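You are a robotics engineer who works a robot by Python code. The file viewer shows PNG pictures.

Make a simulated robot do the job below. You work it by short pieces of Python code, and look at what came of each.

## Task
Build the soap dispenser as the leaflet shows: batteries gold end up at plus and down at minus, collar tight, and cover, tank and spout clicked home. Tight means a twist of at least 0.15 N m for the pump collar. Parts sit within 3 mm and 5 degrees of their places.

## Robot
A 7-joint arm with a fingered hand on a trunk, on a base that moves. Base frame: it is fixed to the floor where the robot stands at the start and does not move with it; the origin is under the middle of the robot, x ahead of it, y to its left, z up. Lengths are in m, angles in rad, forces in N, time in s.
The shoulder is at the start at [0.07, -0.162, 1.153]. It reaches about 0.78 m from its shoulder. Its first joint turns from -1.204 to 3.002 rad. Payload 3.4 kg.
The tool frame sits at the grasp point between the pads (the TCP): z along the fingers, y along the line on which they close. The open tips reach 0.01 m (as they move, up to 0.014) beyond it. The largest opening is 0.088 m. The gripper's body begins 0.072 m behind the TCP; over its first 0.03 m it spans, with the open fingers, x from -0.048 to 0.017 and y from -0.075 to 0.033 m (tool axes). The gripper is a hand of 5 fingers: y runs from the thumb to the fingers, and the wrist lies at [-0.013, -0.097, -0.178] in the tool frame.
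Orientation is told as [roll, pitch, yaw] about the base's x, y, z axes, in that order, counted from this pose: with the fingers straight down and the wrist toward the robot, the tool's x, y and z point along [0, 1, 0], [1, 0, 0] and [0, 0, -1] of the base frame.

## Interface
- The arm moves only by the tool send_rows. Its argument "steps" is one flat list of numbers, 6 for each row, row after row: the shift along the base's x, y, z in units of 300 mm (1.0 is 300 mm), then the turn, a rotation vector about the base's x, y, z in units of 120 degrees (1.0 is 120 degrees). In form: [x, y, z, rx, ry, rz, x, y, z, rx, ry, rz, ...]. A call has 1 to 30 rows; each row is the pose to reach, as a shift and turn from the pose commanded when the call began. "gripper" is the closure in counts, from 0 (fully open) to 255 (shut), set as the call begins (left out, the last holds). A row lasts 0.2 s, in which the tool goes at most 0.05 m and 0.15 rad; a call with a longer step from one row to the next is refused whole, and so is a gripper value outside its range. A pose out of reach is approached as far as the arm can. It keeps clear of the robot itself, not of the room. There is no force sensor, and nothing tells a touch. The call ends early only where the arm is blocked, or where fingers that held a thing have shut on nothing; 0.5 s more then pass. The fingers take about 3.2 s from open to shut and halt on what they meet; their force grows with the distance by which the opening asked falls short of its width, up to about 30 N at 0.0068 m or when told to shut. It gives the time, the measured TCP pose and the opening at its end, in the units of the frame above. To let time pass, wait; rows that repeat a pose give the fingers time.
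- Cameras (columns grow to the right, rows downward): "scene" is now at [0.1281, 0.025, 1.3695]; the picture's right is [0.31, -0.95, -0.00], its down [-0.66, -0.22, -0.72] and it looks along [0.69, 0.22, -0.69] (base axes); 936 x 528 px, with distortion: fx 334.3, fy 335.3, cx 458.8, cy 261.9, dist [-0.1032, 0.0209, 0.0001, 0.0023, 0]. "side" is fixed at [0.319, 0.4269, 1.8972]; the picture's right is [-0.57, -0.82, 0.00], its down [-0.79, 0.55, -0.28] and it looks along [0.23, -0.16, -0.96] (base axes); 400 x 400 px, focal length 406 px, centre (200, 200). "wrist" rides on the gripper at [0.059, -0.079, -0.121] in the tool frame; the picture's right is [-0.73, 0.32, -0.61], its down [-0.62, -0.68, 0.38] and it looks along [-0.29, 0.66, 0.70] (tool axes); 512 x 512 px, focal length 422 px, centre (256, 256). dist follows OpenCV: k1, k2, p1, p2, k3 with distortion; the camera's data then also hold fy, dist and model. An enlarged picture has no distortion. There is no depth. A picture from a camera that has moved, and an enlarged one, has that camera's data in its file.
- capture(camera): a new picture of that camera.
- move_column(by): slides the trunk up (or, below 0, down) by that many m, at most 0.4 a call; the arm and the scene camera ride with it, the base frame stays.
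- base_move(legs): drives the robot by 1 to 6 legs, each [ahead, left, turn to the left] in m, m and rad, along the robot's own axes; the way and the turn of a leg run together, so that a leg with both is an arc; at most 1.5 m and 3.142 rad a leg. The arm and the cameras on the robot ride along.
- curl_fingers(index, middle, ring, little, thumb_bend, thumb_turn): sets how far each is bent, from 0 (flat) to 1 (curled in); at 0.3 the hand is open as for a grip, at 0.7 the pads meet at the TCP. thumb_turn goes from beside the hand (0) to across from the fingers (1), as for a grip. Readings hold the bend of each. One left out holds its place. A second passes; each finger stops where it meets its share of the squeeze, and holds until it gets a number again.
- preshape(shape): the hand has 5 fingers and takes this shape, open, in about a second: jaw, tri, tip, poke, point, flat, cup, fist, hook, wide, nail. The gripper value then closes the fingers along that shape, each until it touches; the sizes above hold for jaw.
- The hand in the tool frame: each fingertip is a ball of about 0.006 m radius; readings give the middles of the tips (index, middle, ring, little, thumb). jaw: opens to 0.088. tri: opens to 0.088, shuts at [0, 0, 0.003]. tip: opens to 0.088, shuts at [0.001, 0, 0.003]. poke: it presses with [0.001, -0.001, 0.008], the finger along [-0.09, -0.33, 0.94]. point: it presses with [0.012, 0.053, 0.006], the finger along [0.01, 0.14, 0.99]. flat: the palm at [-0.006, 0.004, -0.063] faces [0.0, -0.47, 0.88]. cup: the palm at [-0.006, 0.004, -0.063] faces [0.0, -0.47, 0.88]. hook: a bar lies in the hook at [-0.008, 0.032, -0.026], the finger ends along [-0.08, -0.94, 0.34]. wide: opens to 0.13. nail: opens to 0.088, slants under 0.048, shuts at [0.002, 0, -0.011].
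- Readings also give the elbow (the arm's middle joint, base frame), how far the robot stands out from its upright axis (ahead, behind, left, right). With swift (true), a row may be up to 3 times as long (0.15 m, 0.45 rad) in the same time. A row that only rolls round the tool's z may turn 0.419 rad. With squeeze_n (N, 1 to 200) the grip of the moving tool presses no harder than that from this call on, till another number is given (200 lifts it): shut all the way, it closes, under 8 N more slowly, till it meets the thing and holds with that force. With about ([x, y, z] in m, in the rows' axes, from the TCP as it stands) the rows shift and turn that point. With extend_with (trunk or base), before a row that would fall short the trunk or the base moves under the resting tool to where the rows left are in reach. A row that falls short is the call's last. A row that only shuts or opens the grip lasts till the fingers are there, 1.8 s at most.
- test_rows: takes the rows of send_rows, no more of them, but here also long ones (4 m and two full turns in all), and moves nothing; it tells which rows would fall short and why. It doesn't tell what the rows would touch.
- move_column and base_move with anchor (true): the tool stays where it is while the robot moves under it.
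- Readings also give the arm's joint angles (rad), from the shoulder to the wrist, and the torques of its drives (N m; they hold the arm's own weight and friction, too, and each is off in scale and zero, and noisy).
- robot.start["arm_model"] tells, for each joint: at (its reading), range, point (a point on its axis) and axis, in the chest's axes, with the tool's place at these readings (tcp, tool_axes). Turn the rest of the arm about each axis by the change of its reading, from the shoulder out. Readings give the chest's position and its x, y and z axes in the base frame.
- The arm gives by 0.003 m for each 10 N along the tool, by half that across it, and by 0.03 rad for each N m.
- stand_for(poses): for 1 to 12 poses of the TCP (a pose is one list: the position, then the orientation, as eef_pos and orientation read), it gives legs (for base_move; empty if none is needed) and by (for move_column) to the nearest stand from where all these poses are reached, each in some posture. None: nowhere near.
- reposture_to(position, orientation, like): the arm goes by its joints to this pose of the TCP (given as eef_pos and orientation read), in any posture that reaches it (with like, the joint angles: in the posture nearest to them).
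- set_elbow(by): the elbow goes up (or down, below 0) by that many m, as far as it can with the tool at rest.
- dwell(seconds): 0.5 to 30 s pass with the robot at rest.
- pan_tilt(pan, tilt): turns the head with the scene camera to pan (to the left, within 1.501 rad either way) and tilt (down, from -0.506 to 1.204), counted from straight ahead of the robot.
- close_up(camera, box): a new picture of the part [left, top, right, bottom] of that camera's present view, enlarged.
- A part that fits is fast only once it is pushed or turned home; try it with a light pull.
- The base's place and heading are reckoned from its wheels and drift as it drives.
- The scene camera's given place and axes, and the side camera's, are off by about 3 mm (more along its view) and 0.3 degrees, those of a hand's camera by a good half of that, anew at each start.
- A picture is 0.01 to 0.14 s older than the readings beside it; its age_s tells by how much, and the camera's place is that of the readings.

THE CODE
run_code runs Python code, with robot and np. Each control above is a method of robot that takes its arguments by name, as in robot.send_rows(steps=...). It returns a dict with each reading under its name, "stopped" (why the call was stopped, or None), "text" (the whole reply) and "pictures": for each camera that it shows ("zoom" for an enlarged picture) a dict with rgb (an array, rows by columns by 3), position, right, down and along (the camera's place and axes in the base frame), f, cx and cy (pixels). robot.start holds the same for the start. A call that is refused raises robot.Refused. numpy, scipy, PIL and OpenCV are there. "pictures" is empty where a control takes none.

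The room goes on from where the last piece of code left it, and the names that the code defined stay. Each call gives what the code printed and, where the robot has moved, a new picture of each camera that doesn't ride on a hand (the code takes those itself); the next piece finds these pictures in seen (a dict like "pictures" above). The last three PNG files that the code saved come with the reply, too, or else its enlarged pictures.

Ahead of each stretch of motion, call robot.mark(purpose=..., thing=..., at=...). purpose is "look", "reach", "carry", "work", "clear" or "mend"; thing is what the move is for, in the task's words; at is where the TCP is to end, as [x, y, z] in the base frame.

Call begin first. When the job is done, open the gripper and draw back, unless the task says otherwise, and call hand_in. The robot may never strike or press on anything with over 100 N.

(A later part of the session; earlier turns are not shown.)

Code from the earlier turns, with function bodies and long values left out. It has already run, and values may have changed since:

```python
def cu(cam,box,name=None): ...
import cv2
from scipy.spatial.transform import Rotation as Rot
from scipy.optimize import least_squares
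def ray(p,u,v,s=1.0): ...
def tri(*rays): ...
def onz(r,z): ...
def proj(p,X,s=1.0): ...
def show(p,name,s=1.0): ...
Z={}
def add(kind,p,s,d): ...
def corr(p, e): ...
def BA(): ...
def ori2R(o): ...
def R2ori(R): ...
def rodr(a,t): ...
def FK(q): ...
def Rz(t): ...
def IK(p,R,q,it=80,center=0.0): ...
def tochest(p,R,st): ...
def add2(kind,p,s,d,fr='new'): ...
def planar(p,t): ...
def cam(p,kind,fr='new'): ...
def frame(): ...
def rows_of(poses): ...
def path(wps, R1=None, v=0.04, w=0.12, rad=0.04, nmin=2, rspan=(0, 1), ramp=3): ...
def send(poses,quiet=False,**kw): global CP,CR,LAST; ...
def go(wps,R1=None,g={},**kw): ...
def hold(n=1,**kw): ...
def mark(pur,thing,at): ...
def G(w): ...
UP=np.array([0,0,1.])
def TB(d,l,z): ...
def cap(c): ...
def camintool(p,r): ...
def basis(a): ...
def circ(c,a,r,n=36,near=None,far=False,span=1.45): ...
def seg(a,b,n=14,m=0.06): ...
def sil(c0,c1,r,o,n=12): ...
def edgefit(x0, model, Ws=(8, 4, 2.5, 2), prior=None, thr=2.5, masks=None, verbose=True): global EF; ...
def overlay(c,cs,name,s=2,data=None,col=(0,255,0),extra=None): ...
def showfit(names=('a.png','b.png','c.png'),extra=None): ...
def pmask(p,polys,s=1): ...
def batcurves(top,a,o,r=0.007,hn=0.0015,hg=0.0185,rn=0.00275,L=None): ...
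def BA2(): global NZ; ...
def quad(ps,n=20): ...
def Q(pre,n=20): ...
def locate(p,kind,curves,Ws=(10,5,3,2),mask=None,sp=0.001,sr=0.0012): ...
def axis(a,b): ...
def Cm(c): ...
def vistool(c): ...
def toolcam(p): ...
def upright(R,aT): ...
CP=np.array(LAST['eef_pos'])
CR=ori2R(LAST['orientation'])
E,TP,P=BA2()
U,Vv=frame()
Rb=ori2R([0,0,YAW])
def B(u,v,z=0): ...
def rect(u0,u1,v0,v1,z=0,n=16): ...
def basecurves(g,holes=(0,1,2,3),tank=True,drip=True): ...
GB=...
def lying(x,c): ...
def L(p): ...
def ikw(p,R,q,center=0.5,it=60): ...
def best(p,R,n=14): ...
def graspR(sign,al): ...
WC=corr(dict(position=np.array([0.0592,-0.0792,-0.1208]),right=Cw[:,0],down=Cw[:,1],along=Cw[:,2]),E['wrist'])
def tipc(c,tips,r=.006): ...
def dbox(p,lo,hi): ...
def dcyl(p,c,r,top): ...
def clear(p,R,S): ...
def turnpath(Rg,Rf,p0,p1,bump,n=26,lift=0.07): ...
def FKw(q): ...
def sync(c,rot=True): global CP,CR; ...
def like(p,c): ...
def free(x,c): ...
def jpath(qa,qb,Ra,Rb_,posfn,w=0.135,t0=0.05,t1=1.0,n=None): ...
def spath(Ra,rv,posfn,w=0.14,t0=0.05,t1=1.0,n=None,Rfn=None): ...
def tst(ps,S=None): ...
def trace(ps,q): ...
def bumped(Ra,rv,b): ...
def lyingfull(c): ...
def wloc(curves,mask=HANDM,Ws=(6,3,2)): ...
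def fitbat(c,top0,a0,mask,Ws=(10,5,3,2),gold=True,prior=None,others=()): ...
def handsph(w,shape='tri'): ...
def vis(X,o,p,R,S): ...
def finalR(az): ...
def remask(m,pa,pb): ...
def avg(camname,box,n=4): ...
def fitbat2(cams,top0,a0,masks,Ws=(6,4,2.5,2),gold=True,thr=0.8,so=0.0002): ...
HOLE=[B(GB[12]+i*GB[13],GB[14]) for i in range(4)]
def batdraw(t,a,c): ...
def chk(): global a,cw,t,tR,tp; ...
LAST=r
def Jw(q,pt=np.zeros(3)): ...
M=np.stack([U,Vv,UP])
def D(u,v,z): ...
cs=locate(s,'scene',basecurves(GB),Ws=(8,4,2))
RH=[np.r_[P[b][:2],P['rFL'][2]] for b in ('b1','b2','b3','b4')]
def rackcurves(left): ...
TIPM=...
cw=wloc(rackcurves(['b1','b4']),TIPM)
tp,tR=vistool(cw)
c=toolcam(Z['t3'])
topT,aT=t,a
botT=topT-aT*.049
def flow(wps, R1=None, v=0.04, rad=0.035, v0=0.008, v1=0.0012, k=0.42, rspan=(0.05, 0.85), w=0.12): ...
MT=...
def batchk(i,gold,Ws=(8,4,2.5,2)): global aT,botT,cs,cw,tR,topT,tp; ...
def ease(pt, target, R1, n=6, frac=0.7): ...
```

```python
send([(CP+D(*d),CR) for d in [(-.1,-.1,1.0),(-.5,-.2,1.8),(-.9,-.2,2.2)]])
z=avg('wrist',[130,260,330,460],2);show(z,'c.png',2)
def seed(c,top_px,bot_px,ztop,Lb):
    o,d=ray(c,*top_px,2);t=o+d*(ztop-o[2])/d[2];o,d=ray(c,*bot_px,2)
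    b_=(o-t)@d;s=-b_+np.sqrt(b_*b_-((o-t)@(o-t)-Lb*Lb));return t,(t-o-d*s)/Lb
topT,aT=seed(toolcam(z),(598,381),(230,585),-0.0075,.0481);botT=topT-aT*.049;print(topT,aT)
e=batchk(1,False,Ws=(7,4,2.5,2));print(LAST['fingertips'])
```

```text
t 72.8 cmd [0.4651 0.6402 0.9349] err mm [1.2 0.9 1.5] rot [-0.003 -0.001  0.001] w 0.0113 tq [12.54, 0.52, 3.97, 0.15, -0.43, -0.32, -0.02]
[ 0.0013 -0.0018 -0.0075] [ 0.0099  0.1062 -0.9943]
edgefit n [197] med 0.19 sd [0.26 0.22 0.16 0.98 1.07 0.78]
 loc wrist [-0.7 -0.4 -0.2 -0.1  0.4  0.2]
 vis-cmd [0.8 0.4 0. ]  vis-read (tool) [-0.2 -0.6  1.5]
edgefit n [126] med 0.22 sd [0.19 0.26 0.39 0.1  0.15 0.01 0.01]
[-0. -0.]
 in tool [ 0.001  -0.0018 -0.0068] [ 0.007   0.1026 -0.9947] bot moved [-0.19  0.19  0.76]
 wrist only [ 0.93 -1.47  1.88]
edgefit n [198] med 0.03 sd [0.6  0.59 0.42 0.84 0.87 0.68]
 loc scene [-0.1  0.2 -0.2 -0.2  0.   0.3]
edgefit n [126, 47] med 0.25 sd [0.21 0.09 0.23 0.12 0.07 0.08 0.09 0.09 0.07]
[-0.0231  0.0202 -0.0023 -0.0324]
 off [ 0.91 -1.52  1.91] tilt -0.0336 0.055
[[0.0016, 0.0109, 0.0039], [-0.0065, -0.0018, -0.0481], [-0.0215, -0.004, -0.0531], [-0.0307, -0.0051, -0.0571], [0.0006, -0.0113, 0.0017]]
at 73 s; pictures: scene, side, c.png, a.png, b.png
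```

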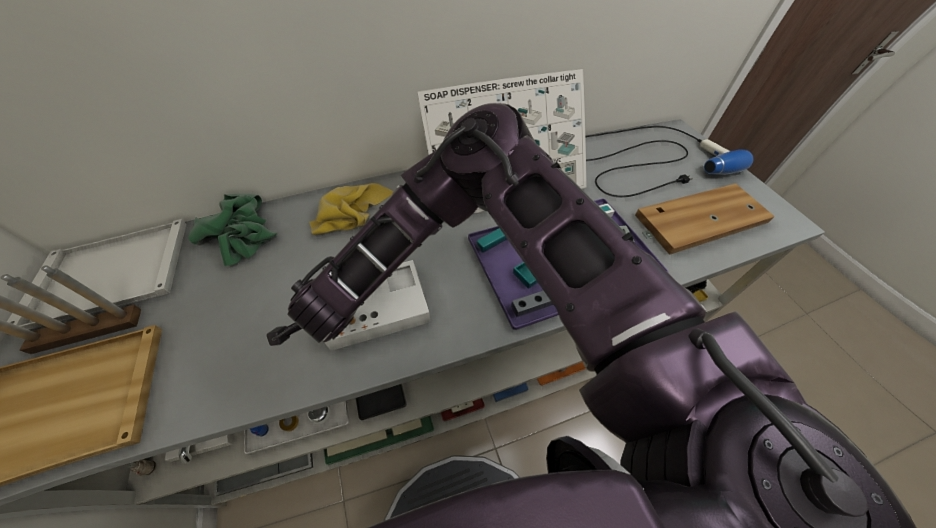

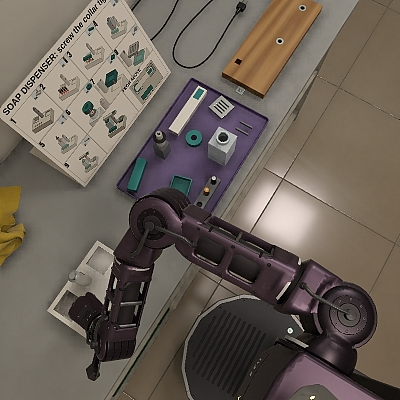

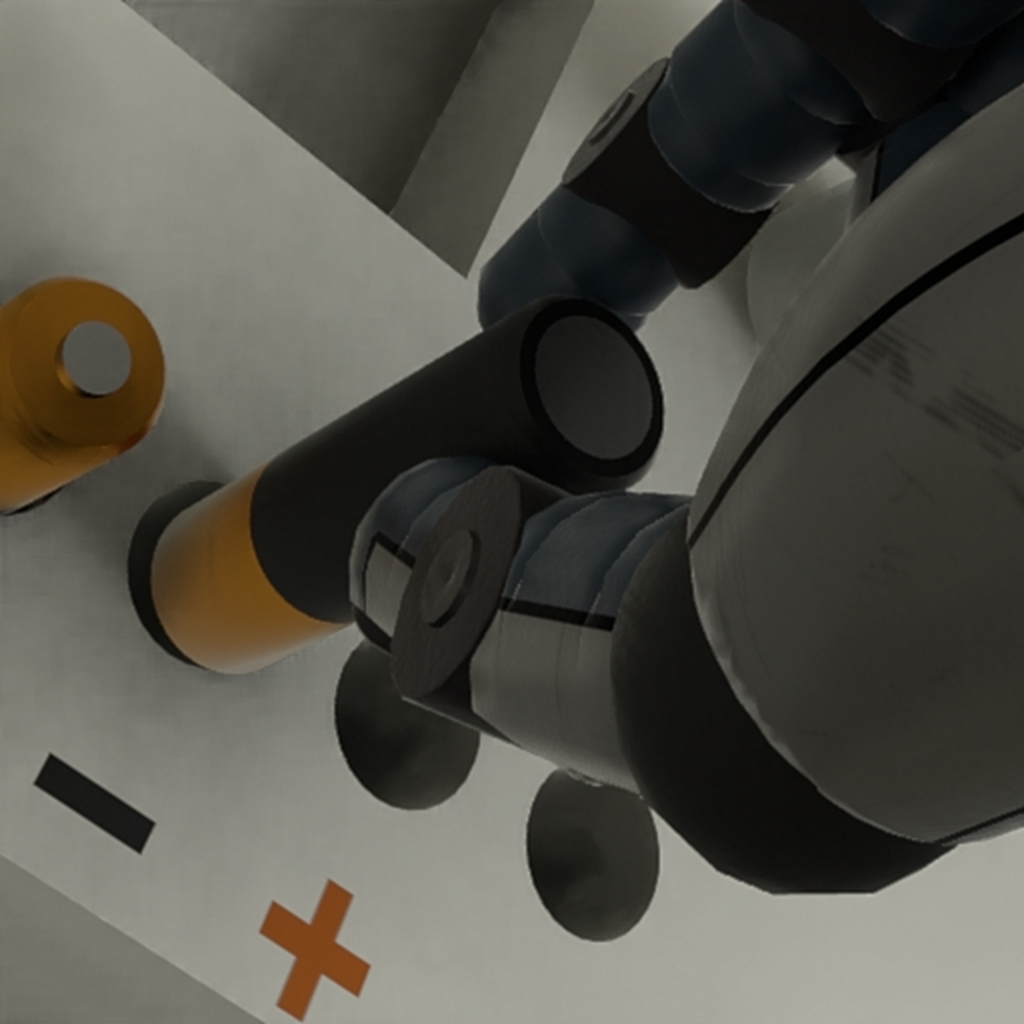

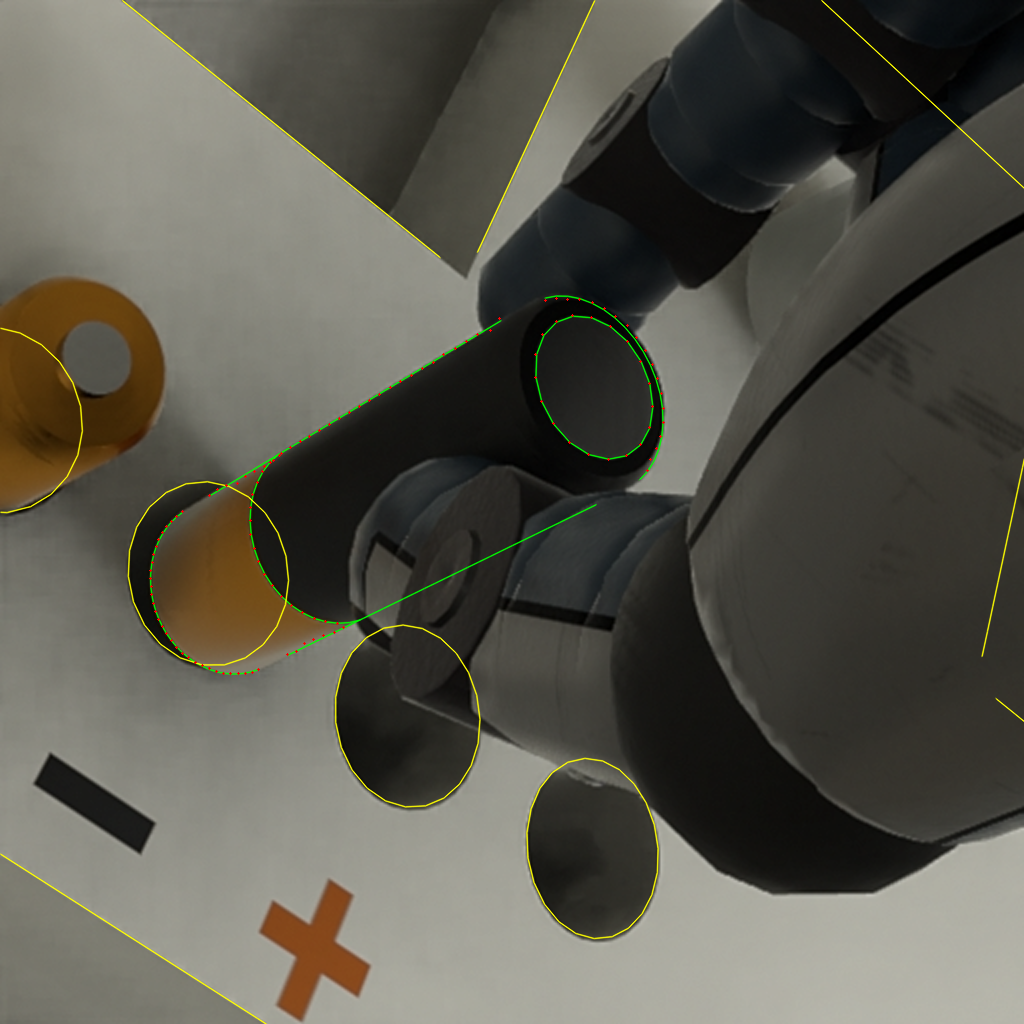

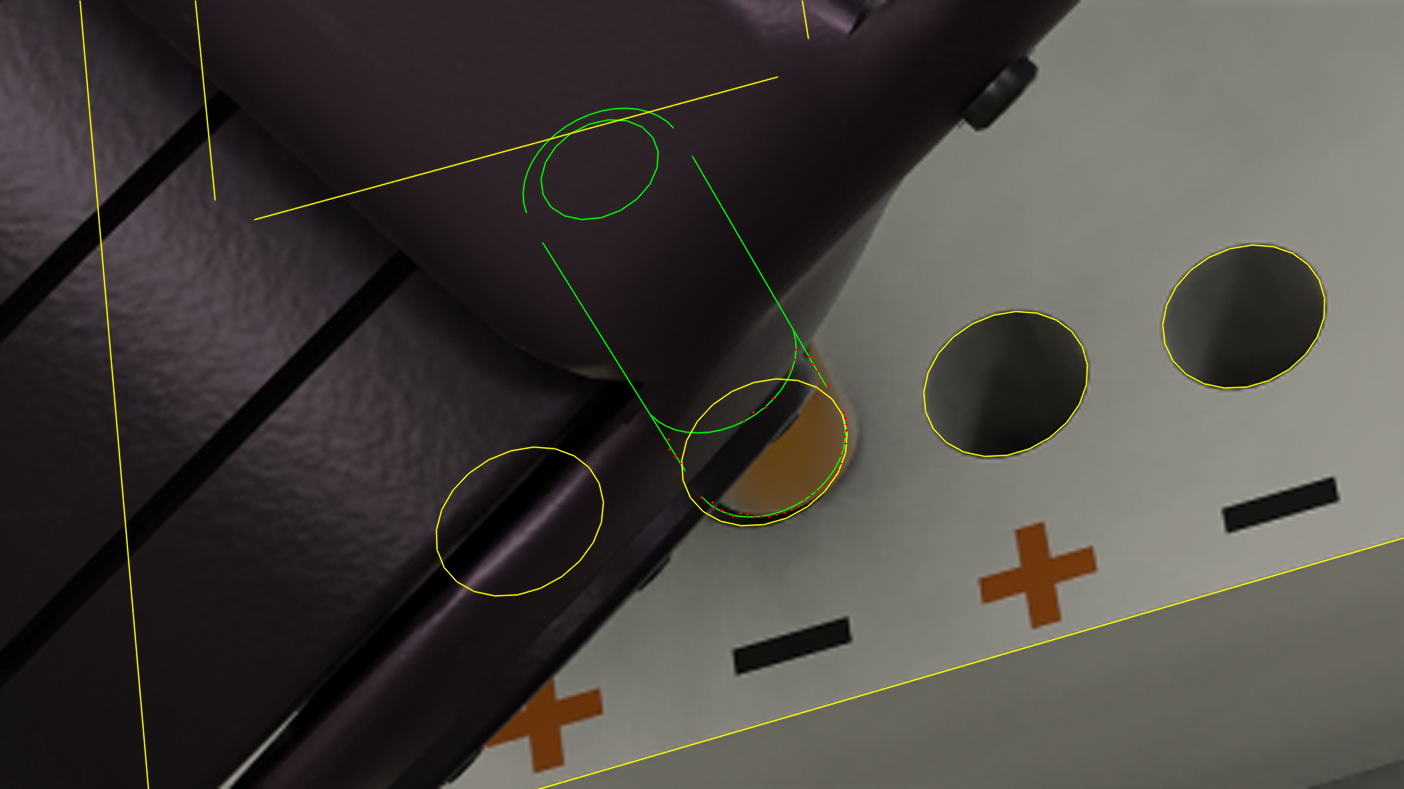

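```python
def batchk(i,gold,Ws=(7,4,2.5,2),sc=1.009):
    global cw,tp,tR,topT,aT,botT,cs,RAW
    cw=wloc(basecurves(GB,holes=range(i+1,4)),TIPM);tp,tR=vistool(cw)
    z=avg('wrist',[130,260,330,460],2);Lb=.0505 if gold else .049
    t,a=fitbat2([toolcam(z)],RAW[0],RAW[1],[MT],Ws=Ws,gold=gold,so=1e-5);RAW=(t,a)
    overlay(like(z,cw),[tp+k@tR.T for k in EF[0][0][1]],'a.png',2,EF[1][0],extra=basecurves(GB))
    b=t-a*Lb;b2=WC['position']+(b-WC['position'])*sc;print(' in tool',t,a,'bot moved',((b2-botT)*1000).round(2))
    botT=b2;aT=a;topT=b2+a*Lb;t=tp+tR@topT;a=tR@aT
    s=cu('scene',[300,260,440,355]);c0=cam(s,'scene');S=handsph(.012,'tip');X=tp+S[:,:3]@tR.T;mk=np.zeros(s['rgb'].shape[:2],np.uint8)
    for x_,r_ in zip(X,S[:,3]): cv2.circle(mk,tuple(proj(c0,x_)[0].round().astype(int).tolist()),int(r_*1.0*c0['f']/np.linalg.norm(x_-c0['position'])),1,-1)
    cs=locate(s,'scene',basecurves(GB,holes=range(i+1,4)),Ws=(8,4,2),mask=mk>0)
    u_,v_=proj(like(seen['scene'],cs),HOLE[i]+UP*.012)[0];s2=like(avg('scene',[int(u_-30),int(v_-17),int(u_+30),int(v_+17)],3),cs)
    overlay(s2,batdraw(t+a*(0 if gold else .0017),a,s2),'b.png',1.5)
    e=L(t-a*Lb)-L(HOLE[i]);print(' off',e.round(2),'tilt',round(a@U,4),round(a@Vv,4));return e
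RAW=(topT.copy(),aT.copy())
send([(CP+D(*d),CR) for d in [(-.4,.2,.1),(-.8,.4,.1),(-1.0,.5,0)]])
e=batchk(1,False)
```

```text
t 73.5 cmd [0.4651 0.6414 0.9349] err mm [1.  0.5 0.4] rot [-0.003 -0.001  0.   ] w 0.01 tq [12.47, -0.6, 3.96, -0.16, -0.43, -0.22, -0.04]
edgefit n [176] med 0.2 sd [0.27 0.21 0.16 0.96 1.09 0.77]
 loc wrist [-0.1 -0.5  0.2 -0.2  0.1 -0.4]
 vis-cmd [-0.1  0.7  0.4]  vis-read (tool) [ 0.5 -1.  -0. ]
edgefit n [113] med 0.33 sd [0.29 0.43 0.54 0.18 0.34 0.01 0.01]
[-0. -0.]
 in tool [-0.0017  0.0021 -0.0011] [-0.0365  0.1465 -0.9885] bot moved [-1.15  2.46  6.86]
edgefit n [196] med 0.03 sd [0.6  0.59 0.42 0.84 0.88 0.67]
 loc scene [-0.1  0.2 -0.2 -0.2 -0.   0.3]
 off [ 0.64  1.   -4.4 ] tilt 0.0098 0.0985
at 74 s; pictures: scene, side, a.png, b.png
```

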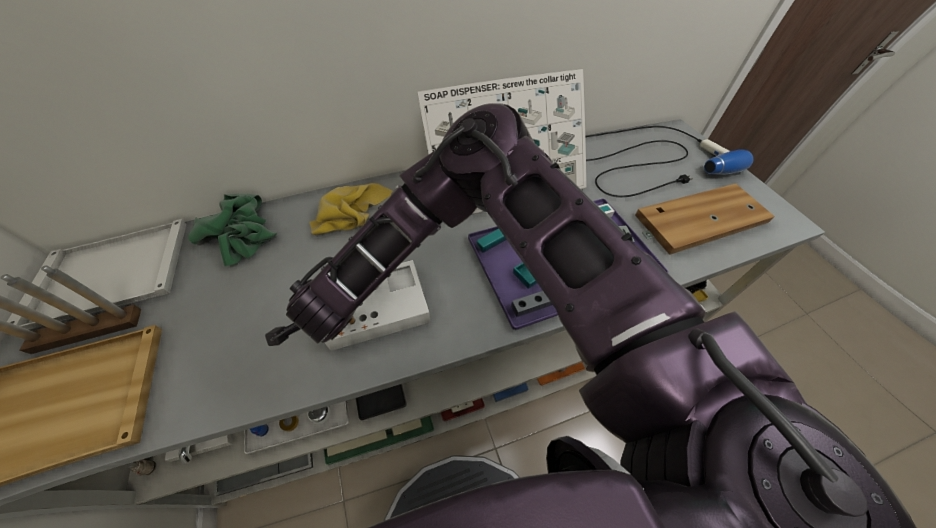

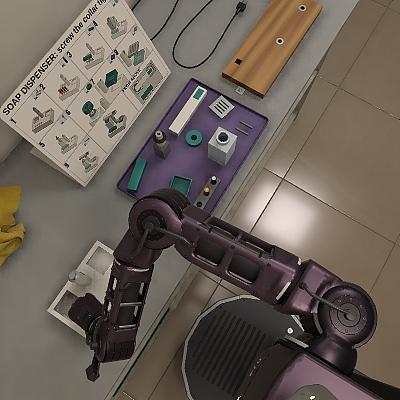

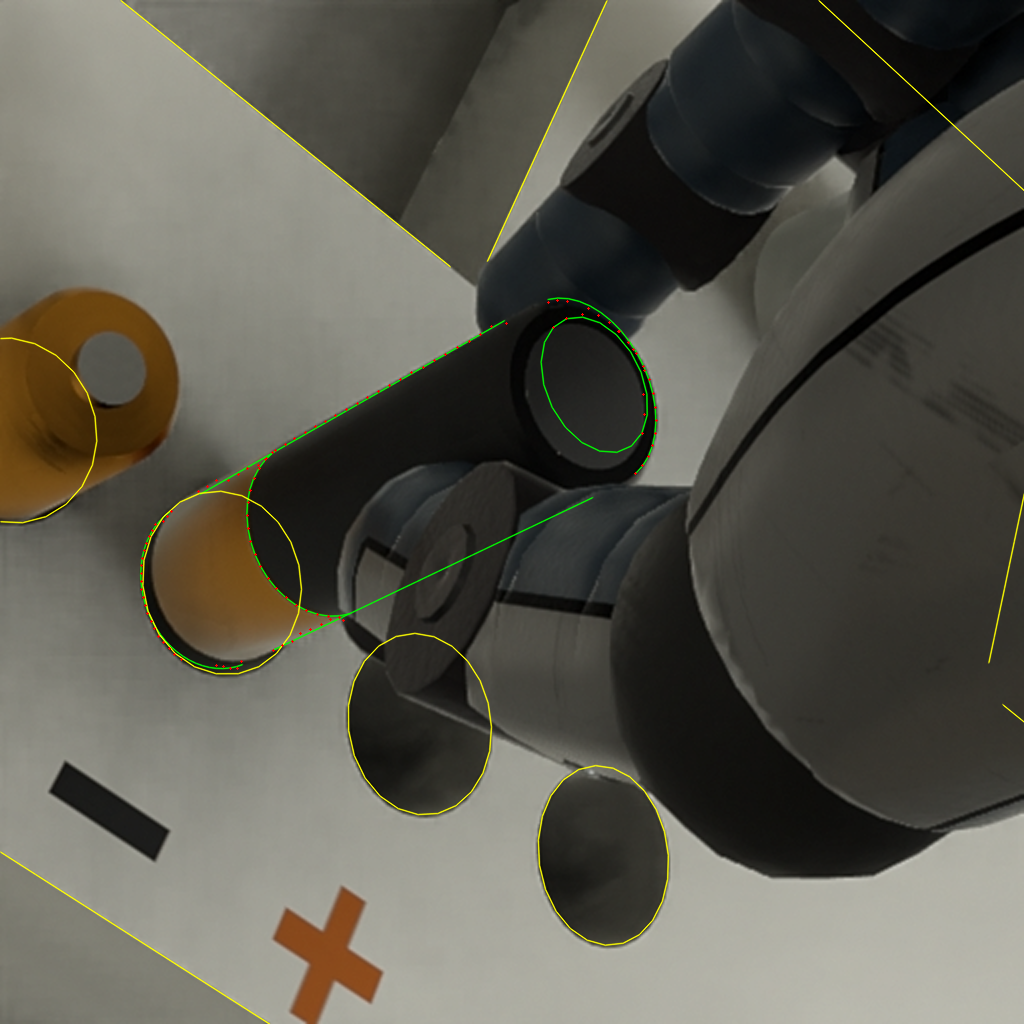

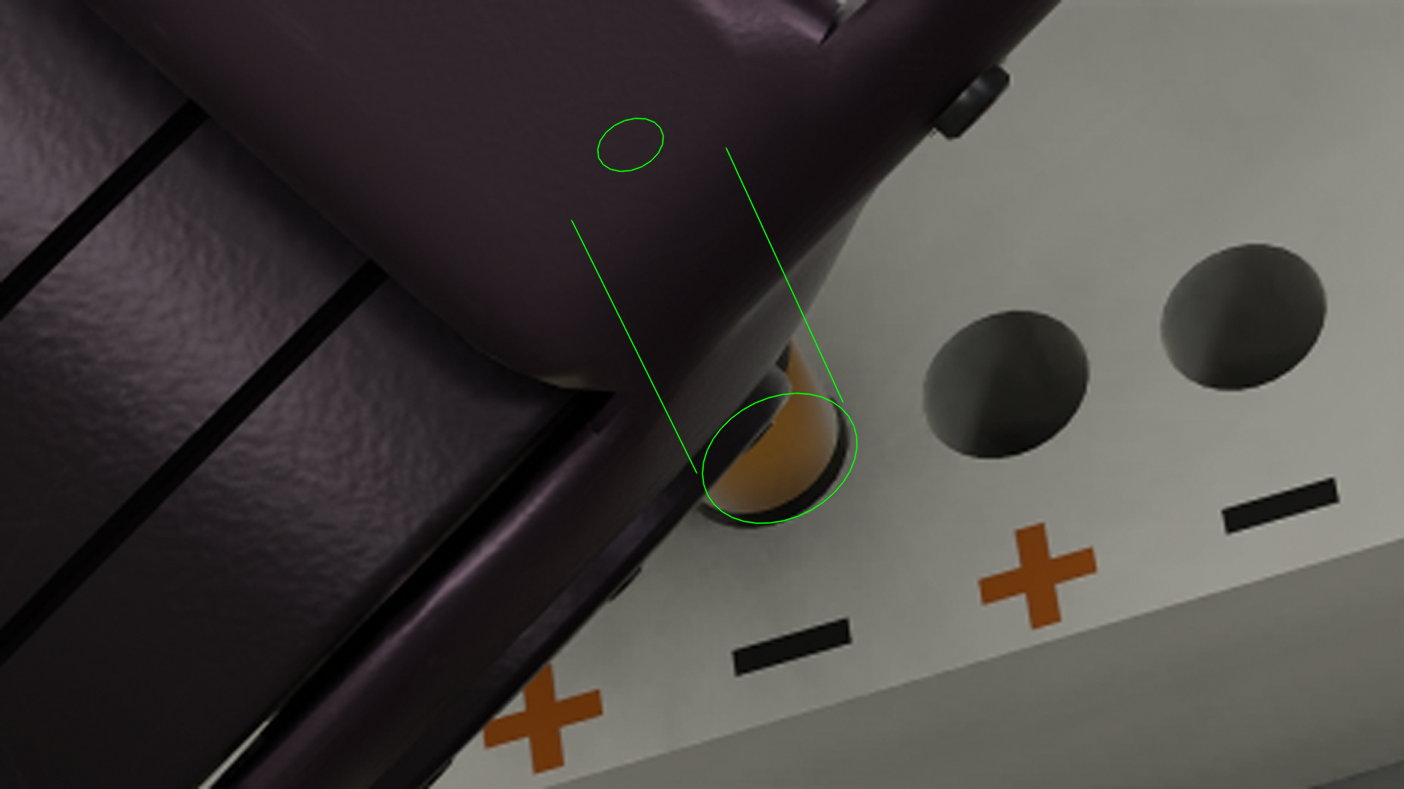

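```python
z=like(avg('wrist',[130,260,330,460],2),cw);u_,v_=proj(like(seen['scene'],cs),HOLE[1]+UP*.012)[0];s2=like(avg('scene',[int(u_-30),int(v_-17),int(u_+30),int(v_+17)],3),cs)
def arcfit(views,c0,a,r=.007):
    def f(x):
        out=[]
        for c,s,pts in views:
            for p_ in pts:
                o,d=ray(c,*p_,s);X=o+d*((x-o)@a)/(d@a);out.append((np.linalg.norm(X-x)-r)*1000)
        return out
    s=least_squares(f,c0,x_scale=.001);print(np.round(s.fun,2));return s.x
a=axis(0,0)+U*-.02+Vv*.04
x=arcfit([(z,2,[(152,565),(158,605),(175,636),(200,654),(232,661),(260,656)]),(s2,1.5,[(712,500),(745,513),(785,505),(818,480),(836,450),(838,425)])],HOLE[1],a);print(L(x)-L(HOLE[1]))
x=edgefit(x,lambda x:[(c,[circ(x,a,.007,80,near=c['position'],span=1.3)]) for c in (z,s2)],Ws=(2,1.5));print(L(x)-L(HOLE[1]));showfit()
RAW=seed(toolcam(z),(586,392),tuple(proj(z,x,2)[0]),-0.0055,.0481);print(RAW,M@tR@RAW[1])
```

```text
[ 0.05  0.13  0.27  0.14 -0.    0.05 -0.47 -0.12 -0.03 -0.12 -0.08 -0.13]
[-0.0166  0.5684  0.271 ]
edgefit n [42, 42] med 0.22 sd [0.07 0.04 0.12]
[-0.1722  0.5331  0.4444]
(array([ 0.0009, -0.0018, -0.0055]), array([ 0.0026,  0.0732, -0.9973])) [-0.0295  0.0248  0.9993]
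at 74 s; pictures: a.png, b.png
```

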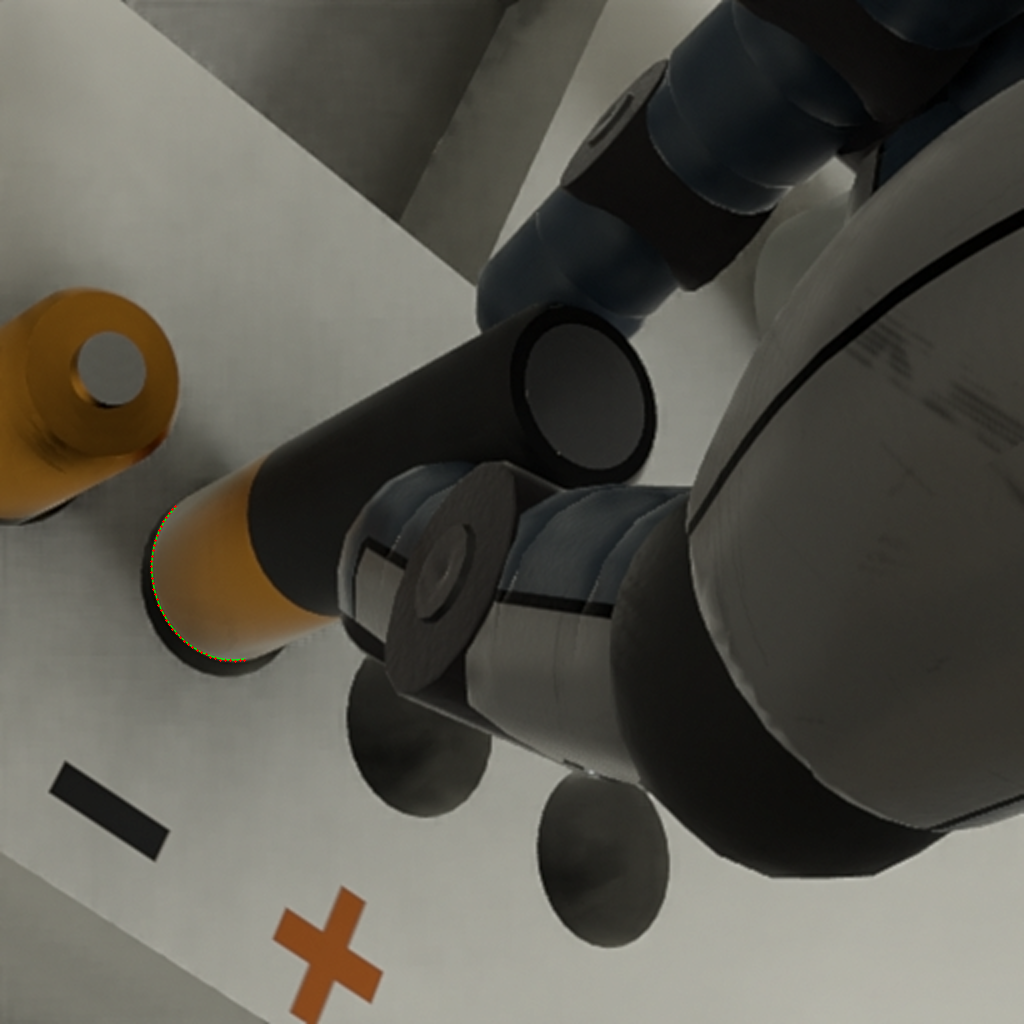

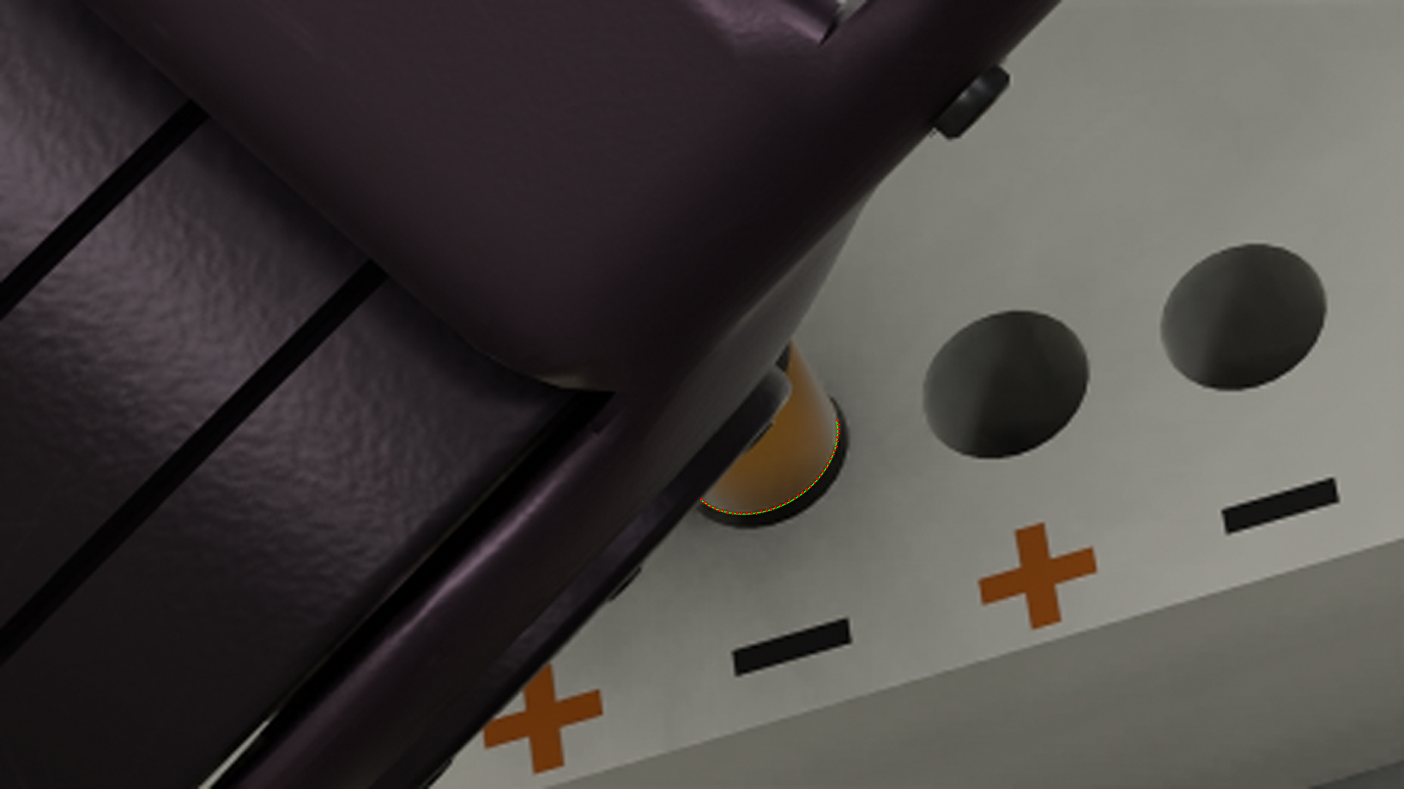

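```python
send([(CP+D(*d),CR) for d in [(0.05,-.1,-.5),(.1,-.2,-1.2),(.15,-.3,-2.2),(.2,-.35,-3.2),(.2,-.4,-4)]])
cw=wloc(basecurves(GB,holes=(2,3)),TIPM);z=cu('wrist',[130,260,330,460]);show(z,'a.png',2)
```

```text
t 74.7 cmd [0.4648 0.641  0.9309] err mm [-1.9  0.8  0.7] rot [-0.002 -0.001 -0.002] w 0.01 tq [11.86, -0.52, 3.68, 0.25, -0.54, -0.35, 0.05]
edgefit n [172] med 0.11 sd [0.27 0.2  0.16 0.95 1.09 0.77]
 loc wrist [-0.7  0.3 -0.3 -0.1 -0.1  1. ]
 vis-cmd [-0.2  0.2  0.3]  vis-read (tool) [-1.2  1.4  0.6]
at 75 s; pictures: scene, side, a.png
```

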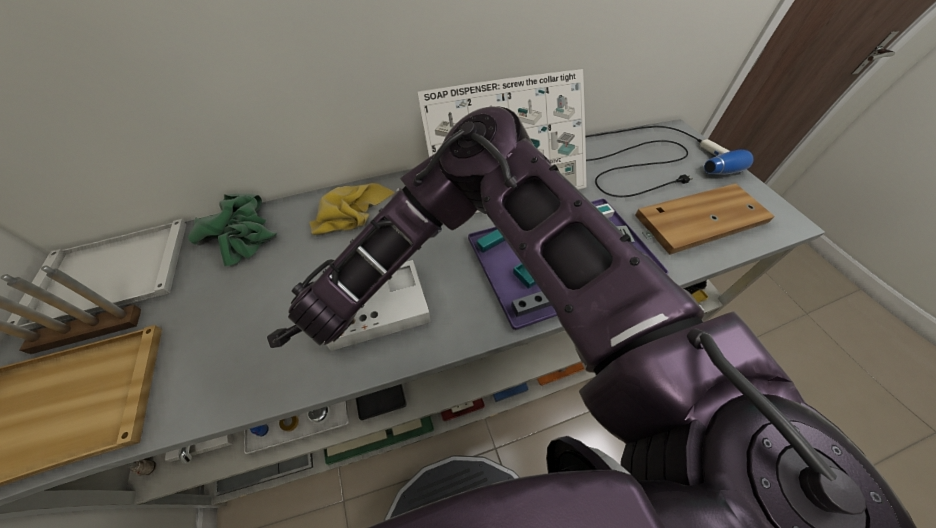

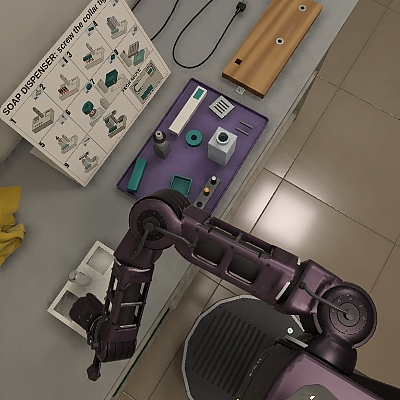

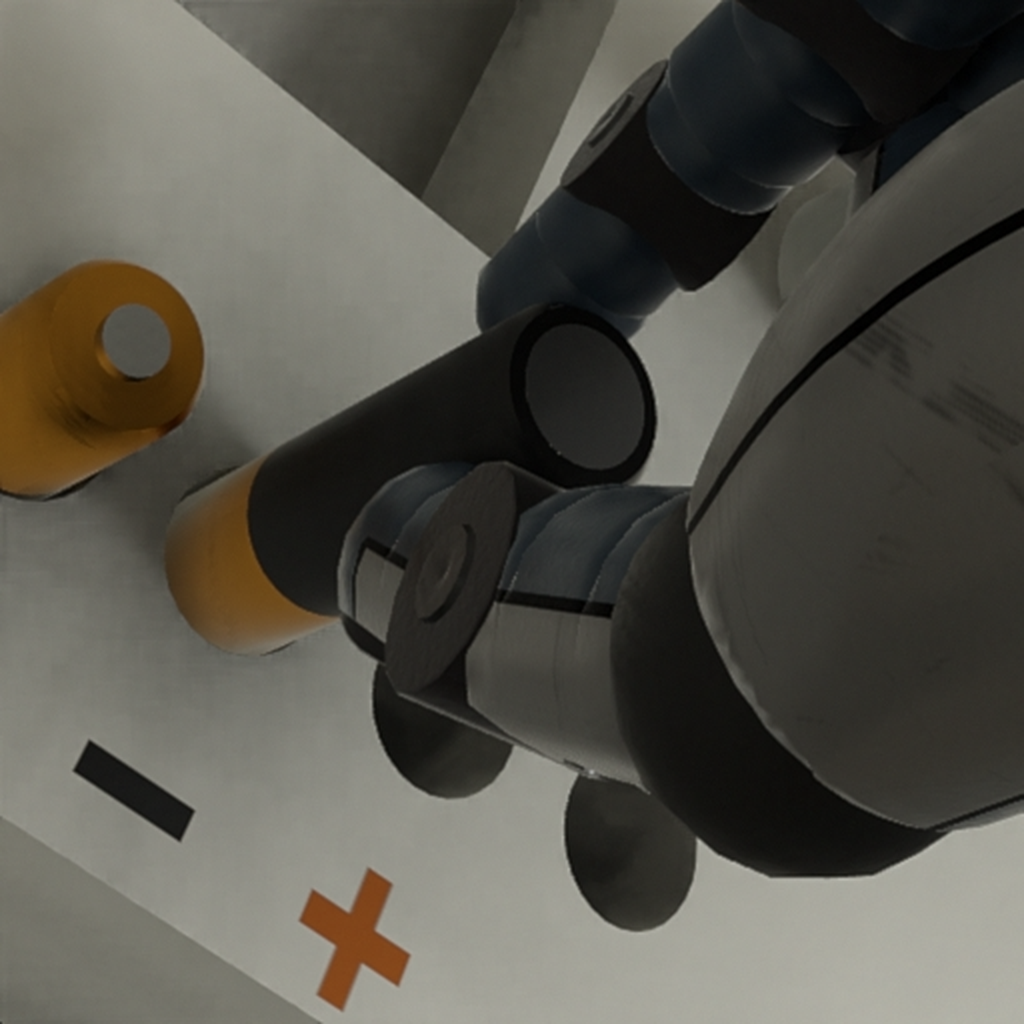

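```python
go([CP+D(1.0,-0.8,-21)],v=0.006)
mark('clear','battery (gold end down)',CP+UP*.03)
r=hold(2,gripper=G(0.026))
z=cu('wrist',[100,230,330,460]);show(z,'a.png',2)
GT=np.array([0.0018,-0.0022,-0.0065])
g=P['b3']-Rb@GT;mark('reach','battery (gold end up)',g)
ps=flow([CP+UP*0.045,g+UP*0.055,g+UP*.016],Rb,v=0.045,rad=[0.025,.025],v1=.002)
r=send(ps);print(r['fingertips'],r['joint angles'])
def rackh(ix): return [circ(RH[i],UP,.0075,24) for i in ix]
cw=wloc(rackcurves(['b3','b4'])+rackh([0,1]),TIPM);showfit(['b.png'])
```

```text
t 76.2 cmd [0.4645 0.6398 0.9099] err mm [-0.7  1.2  0.3] rot [-0.003 -0.001  0.   ] w 0.01 tq [11.82, -0.68, 3.67, 0.12, -0.54, -0.31, 0.04]
t 77.8 cmd [0.4645 0.6398 0.9099] err mm [-0.7  1.1  0.5] rot [-0.003 -0.001  0.   ] w 0.0248 tq [12.18, -0.38, 3.77, 0.02, -0.48, -0.26, 0.01]
t 82.2 cmd [0.5699 0.2471 0.9169] err mm [-0.8 -0.   1.1] rot [ 0.001 -0.003  0.002] w 0.0248 tq [4.7, -0.56, 3.86, 1.04, -0.3, 0.17, -0.02]
[[-0.0003, 0.0197, 0.0039], [-0.0072, -0.0026, -0.0398], [-0.0209, -0.006, -0.0475], [-0.0298, -0.0075, -0.0518], [-0.0008, -0.0195, 0.0032]] [1.538, 1.504, -2.171, 2.142, 0.466, -0.693, 1.258]
edgefit n [191] med 0.26 sd [0.24 0.22 0.23 1.07 1.09 0.99]
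 loc wrist [-0.6  1.6  0.5 -0.2  0.3 -0.3]
 vis-cmd [-0.2 -0.8 -0.3]  vis-read (tool) [-0.9  0.3  1.4]
at 82 s; pictures: scene, side, a.png, b.png
```

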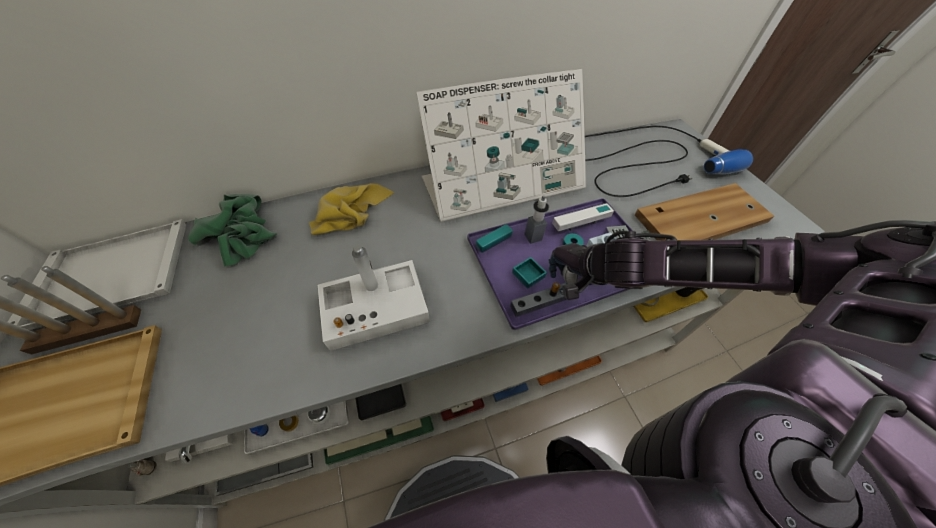

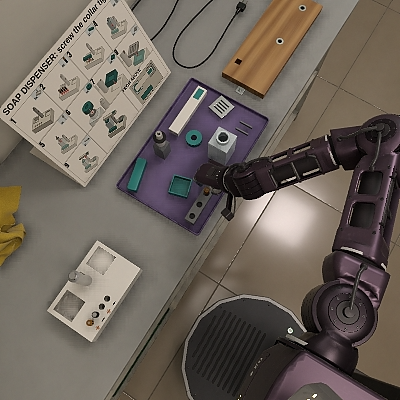

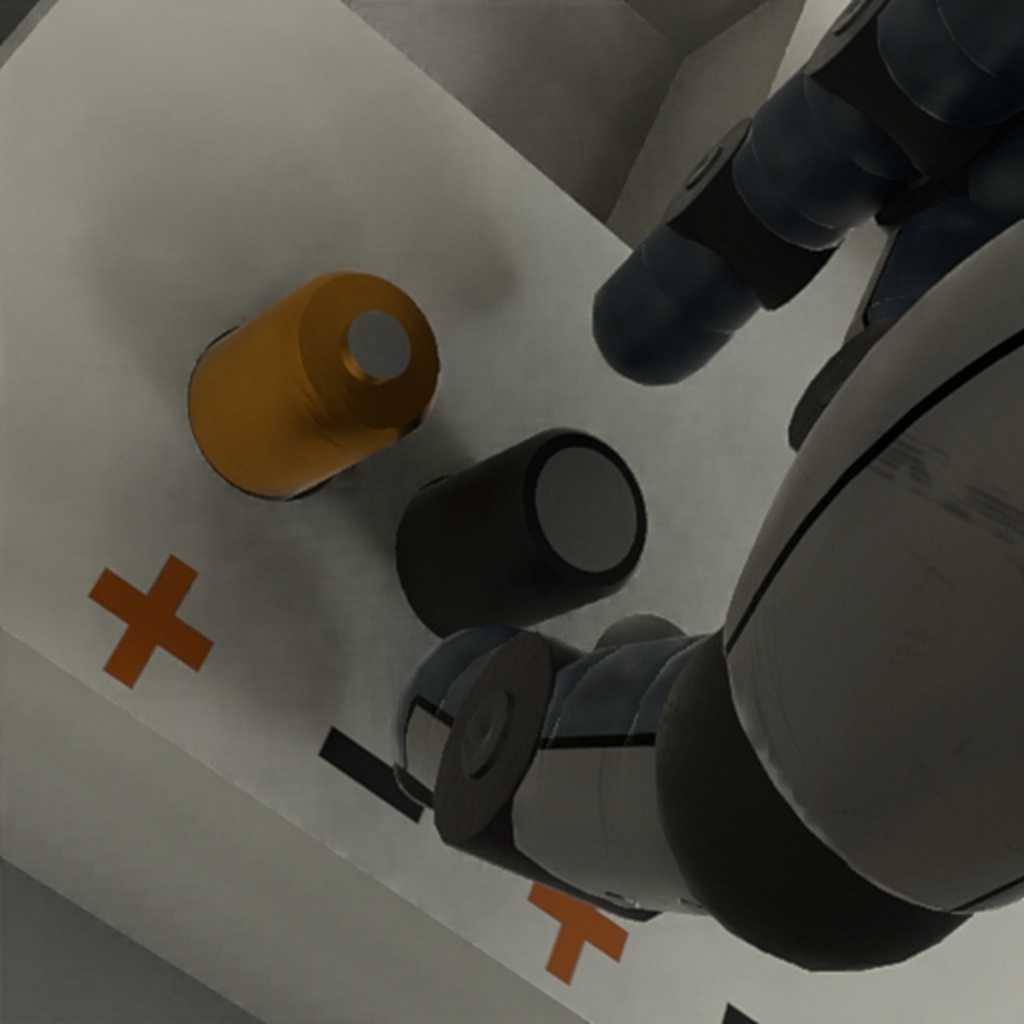

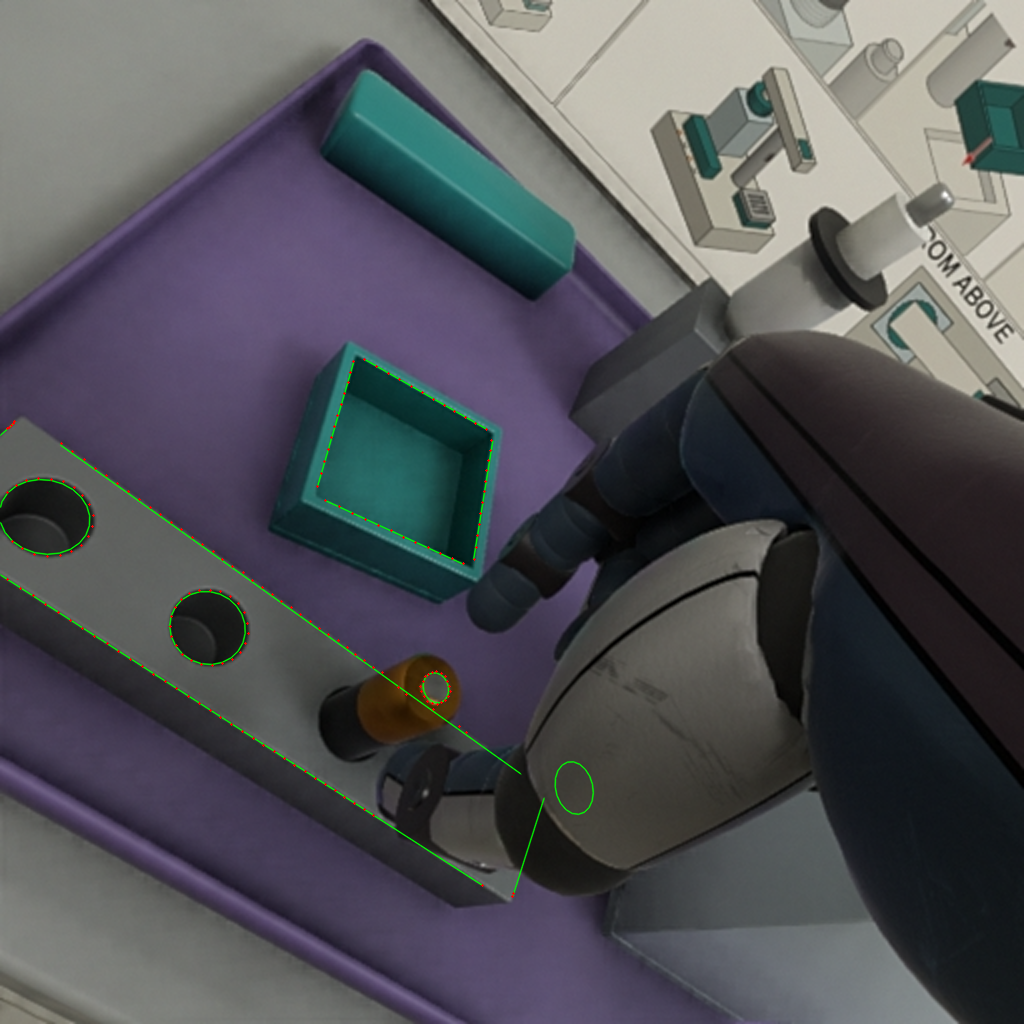

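```python
Z['covw']=like(avg('wrist',[140,15,310,185],2),cw);Z['pumpw']=like(avg('wrist',[275,50,495,270],2),cw)
def pickbat(b,empty,gold):
    global RAW,topT,aT,botT,cw
    sync(cw);send(ease(np.zeros(3),P[b]-Rb@GT,Rb,n=5))
    cw=wloc(rackcurves([b])+rackh(empty),TIPM);tp,tR=vistool(cw);e=tR.T@(P[b]-tp)-GT;print(e*1000)
    assert abs(e[0])<0.0011
    r=hold(3,gripper=255,squeeze_n=5);print(r['fingertips'],r['bend'])
    mark('carry','battery (gold end %s)'%('up' if gold else 'down'),HOLE[int(b[1])-1]+UP*.02)
    r=go([CP+UP*0.03],v=0.009);print(r['fingertips'])
    z=avg('wrist',[130,260,330,460],2)
    RAW=fitbat2([toolcam(z)],GT+e,[0,0,-1],[MT],Ws=(8,4,2.5,2),gold=gold,so=1e-5);print(RAW,GT+e);showfit()
    topT,aT=RAW;botT=topT-aT*(.0505 if gold else .049)
pickbat('b3',[0,1],True)
```

```text
sync mm [-0.2 -0.8 -0.3] [-0.0004 -0.0011  0.0004]
t 83.5 cmd [0.5699 0.2471 0.9009] err mm [-0.2  0.4  0.8] rot [ 0.001 -0.003  0.002] w 0.0248 tq [4.83, 0.13, 3.72, 1.05, -0.4, 0.11, 0.04]
edgefit n [201] med 0.41 sd [0.22 0.2  0.19 1.07 1.08 1.02]
 loc wrist [-0.2  1.2  1.  -0.2  0.2  0.1]
 vis-cmd [ 0.1  0.1 -0.3]  vis-read (tool) [-0.5  0.2  1.1]
[-0.0113 -0.1334 -0.3497]
t 85.0 cmd [0.5699 0.2471 0.9009] err mm [-0.2  0.5  1. ] rot [ 0.001 -0.003  0.002] w 0.005 tq [5.33, 0.8, 3.5, 1.1, -0.21, 0.13, -0.05]
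[[0.0009, 0.0083, 0.0038], [-0.0074, -0.0031, -0.0454], [-0.0209, -0.006, -0.0494], [-0.0297, -0.0058, -0.0558], [-0.0003, -0.013, 0.0032]] [0.65, 0.97, 0.98, 1.0, 0.66, 1.0]
t 86.6 cmd [0.5699 0.2471 0.9309] err mm [-0.7 -0.5  0.9] rot [-0.001 -0.004  0.002] w 0.0049 tq [5.12, 0.38, 3.99, 1.27, -0.3, 0.21, -0.01]
[[0.0009, 0.0083, 0.0038], [-0.0071, -0.0024, -0.0477], [-0.0202, -0.0055, -0.0544], [-0.0301, -0.0062, -0.0579], [-0.0003, -0.013, 0.0032]]
edgefit n [117] med 0.26 sd [0.24 0.36 0.5  0.11 0.17 0.01 0.01]
[0. 0.]
(array([ 0.0029, -0.0039, -0.0069]), array([ 0.0144, -0.0184, -0.9997])) [ 0.0018 -0.0023 -0.0068]
at 87 s; pictures: scene, side, a.png
```

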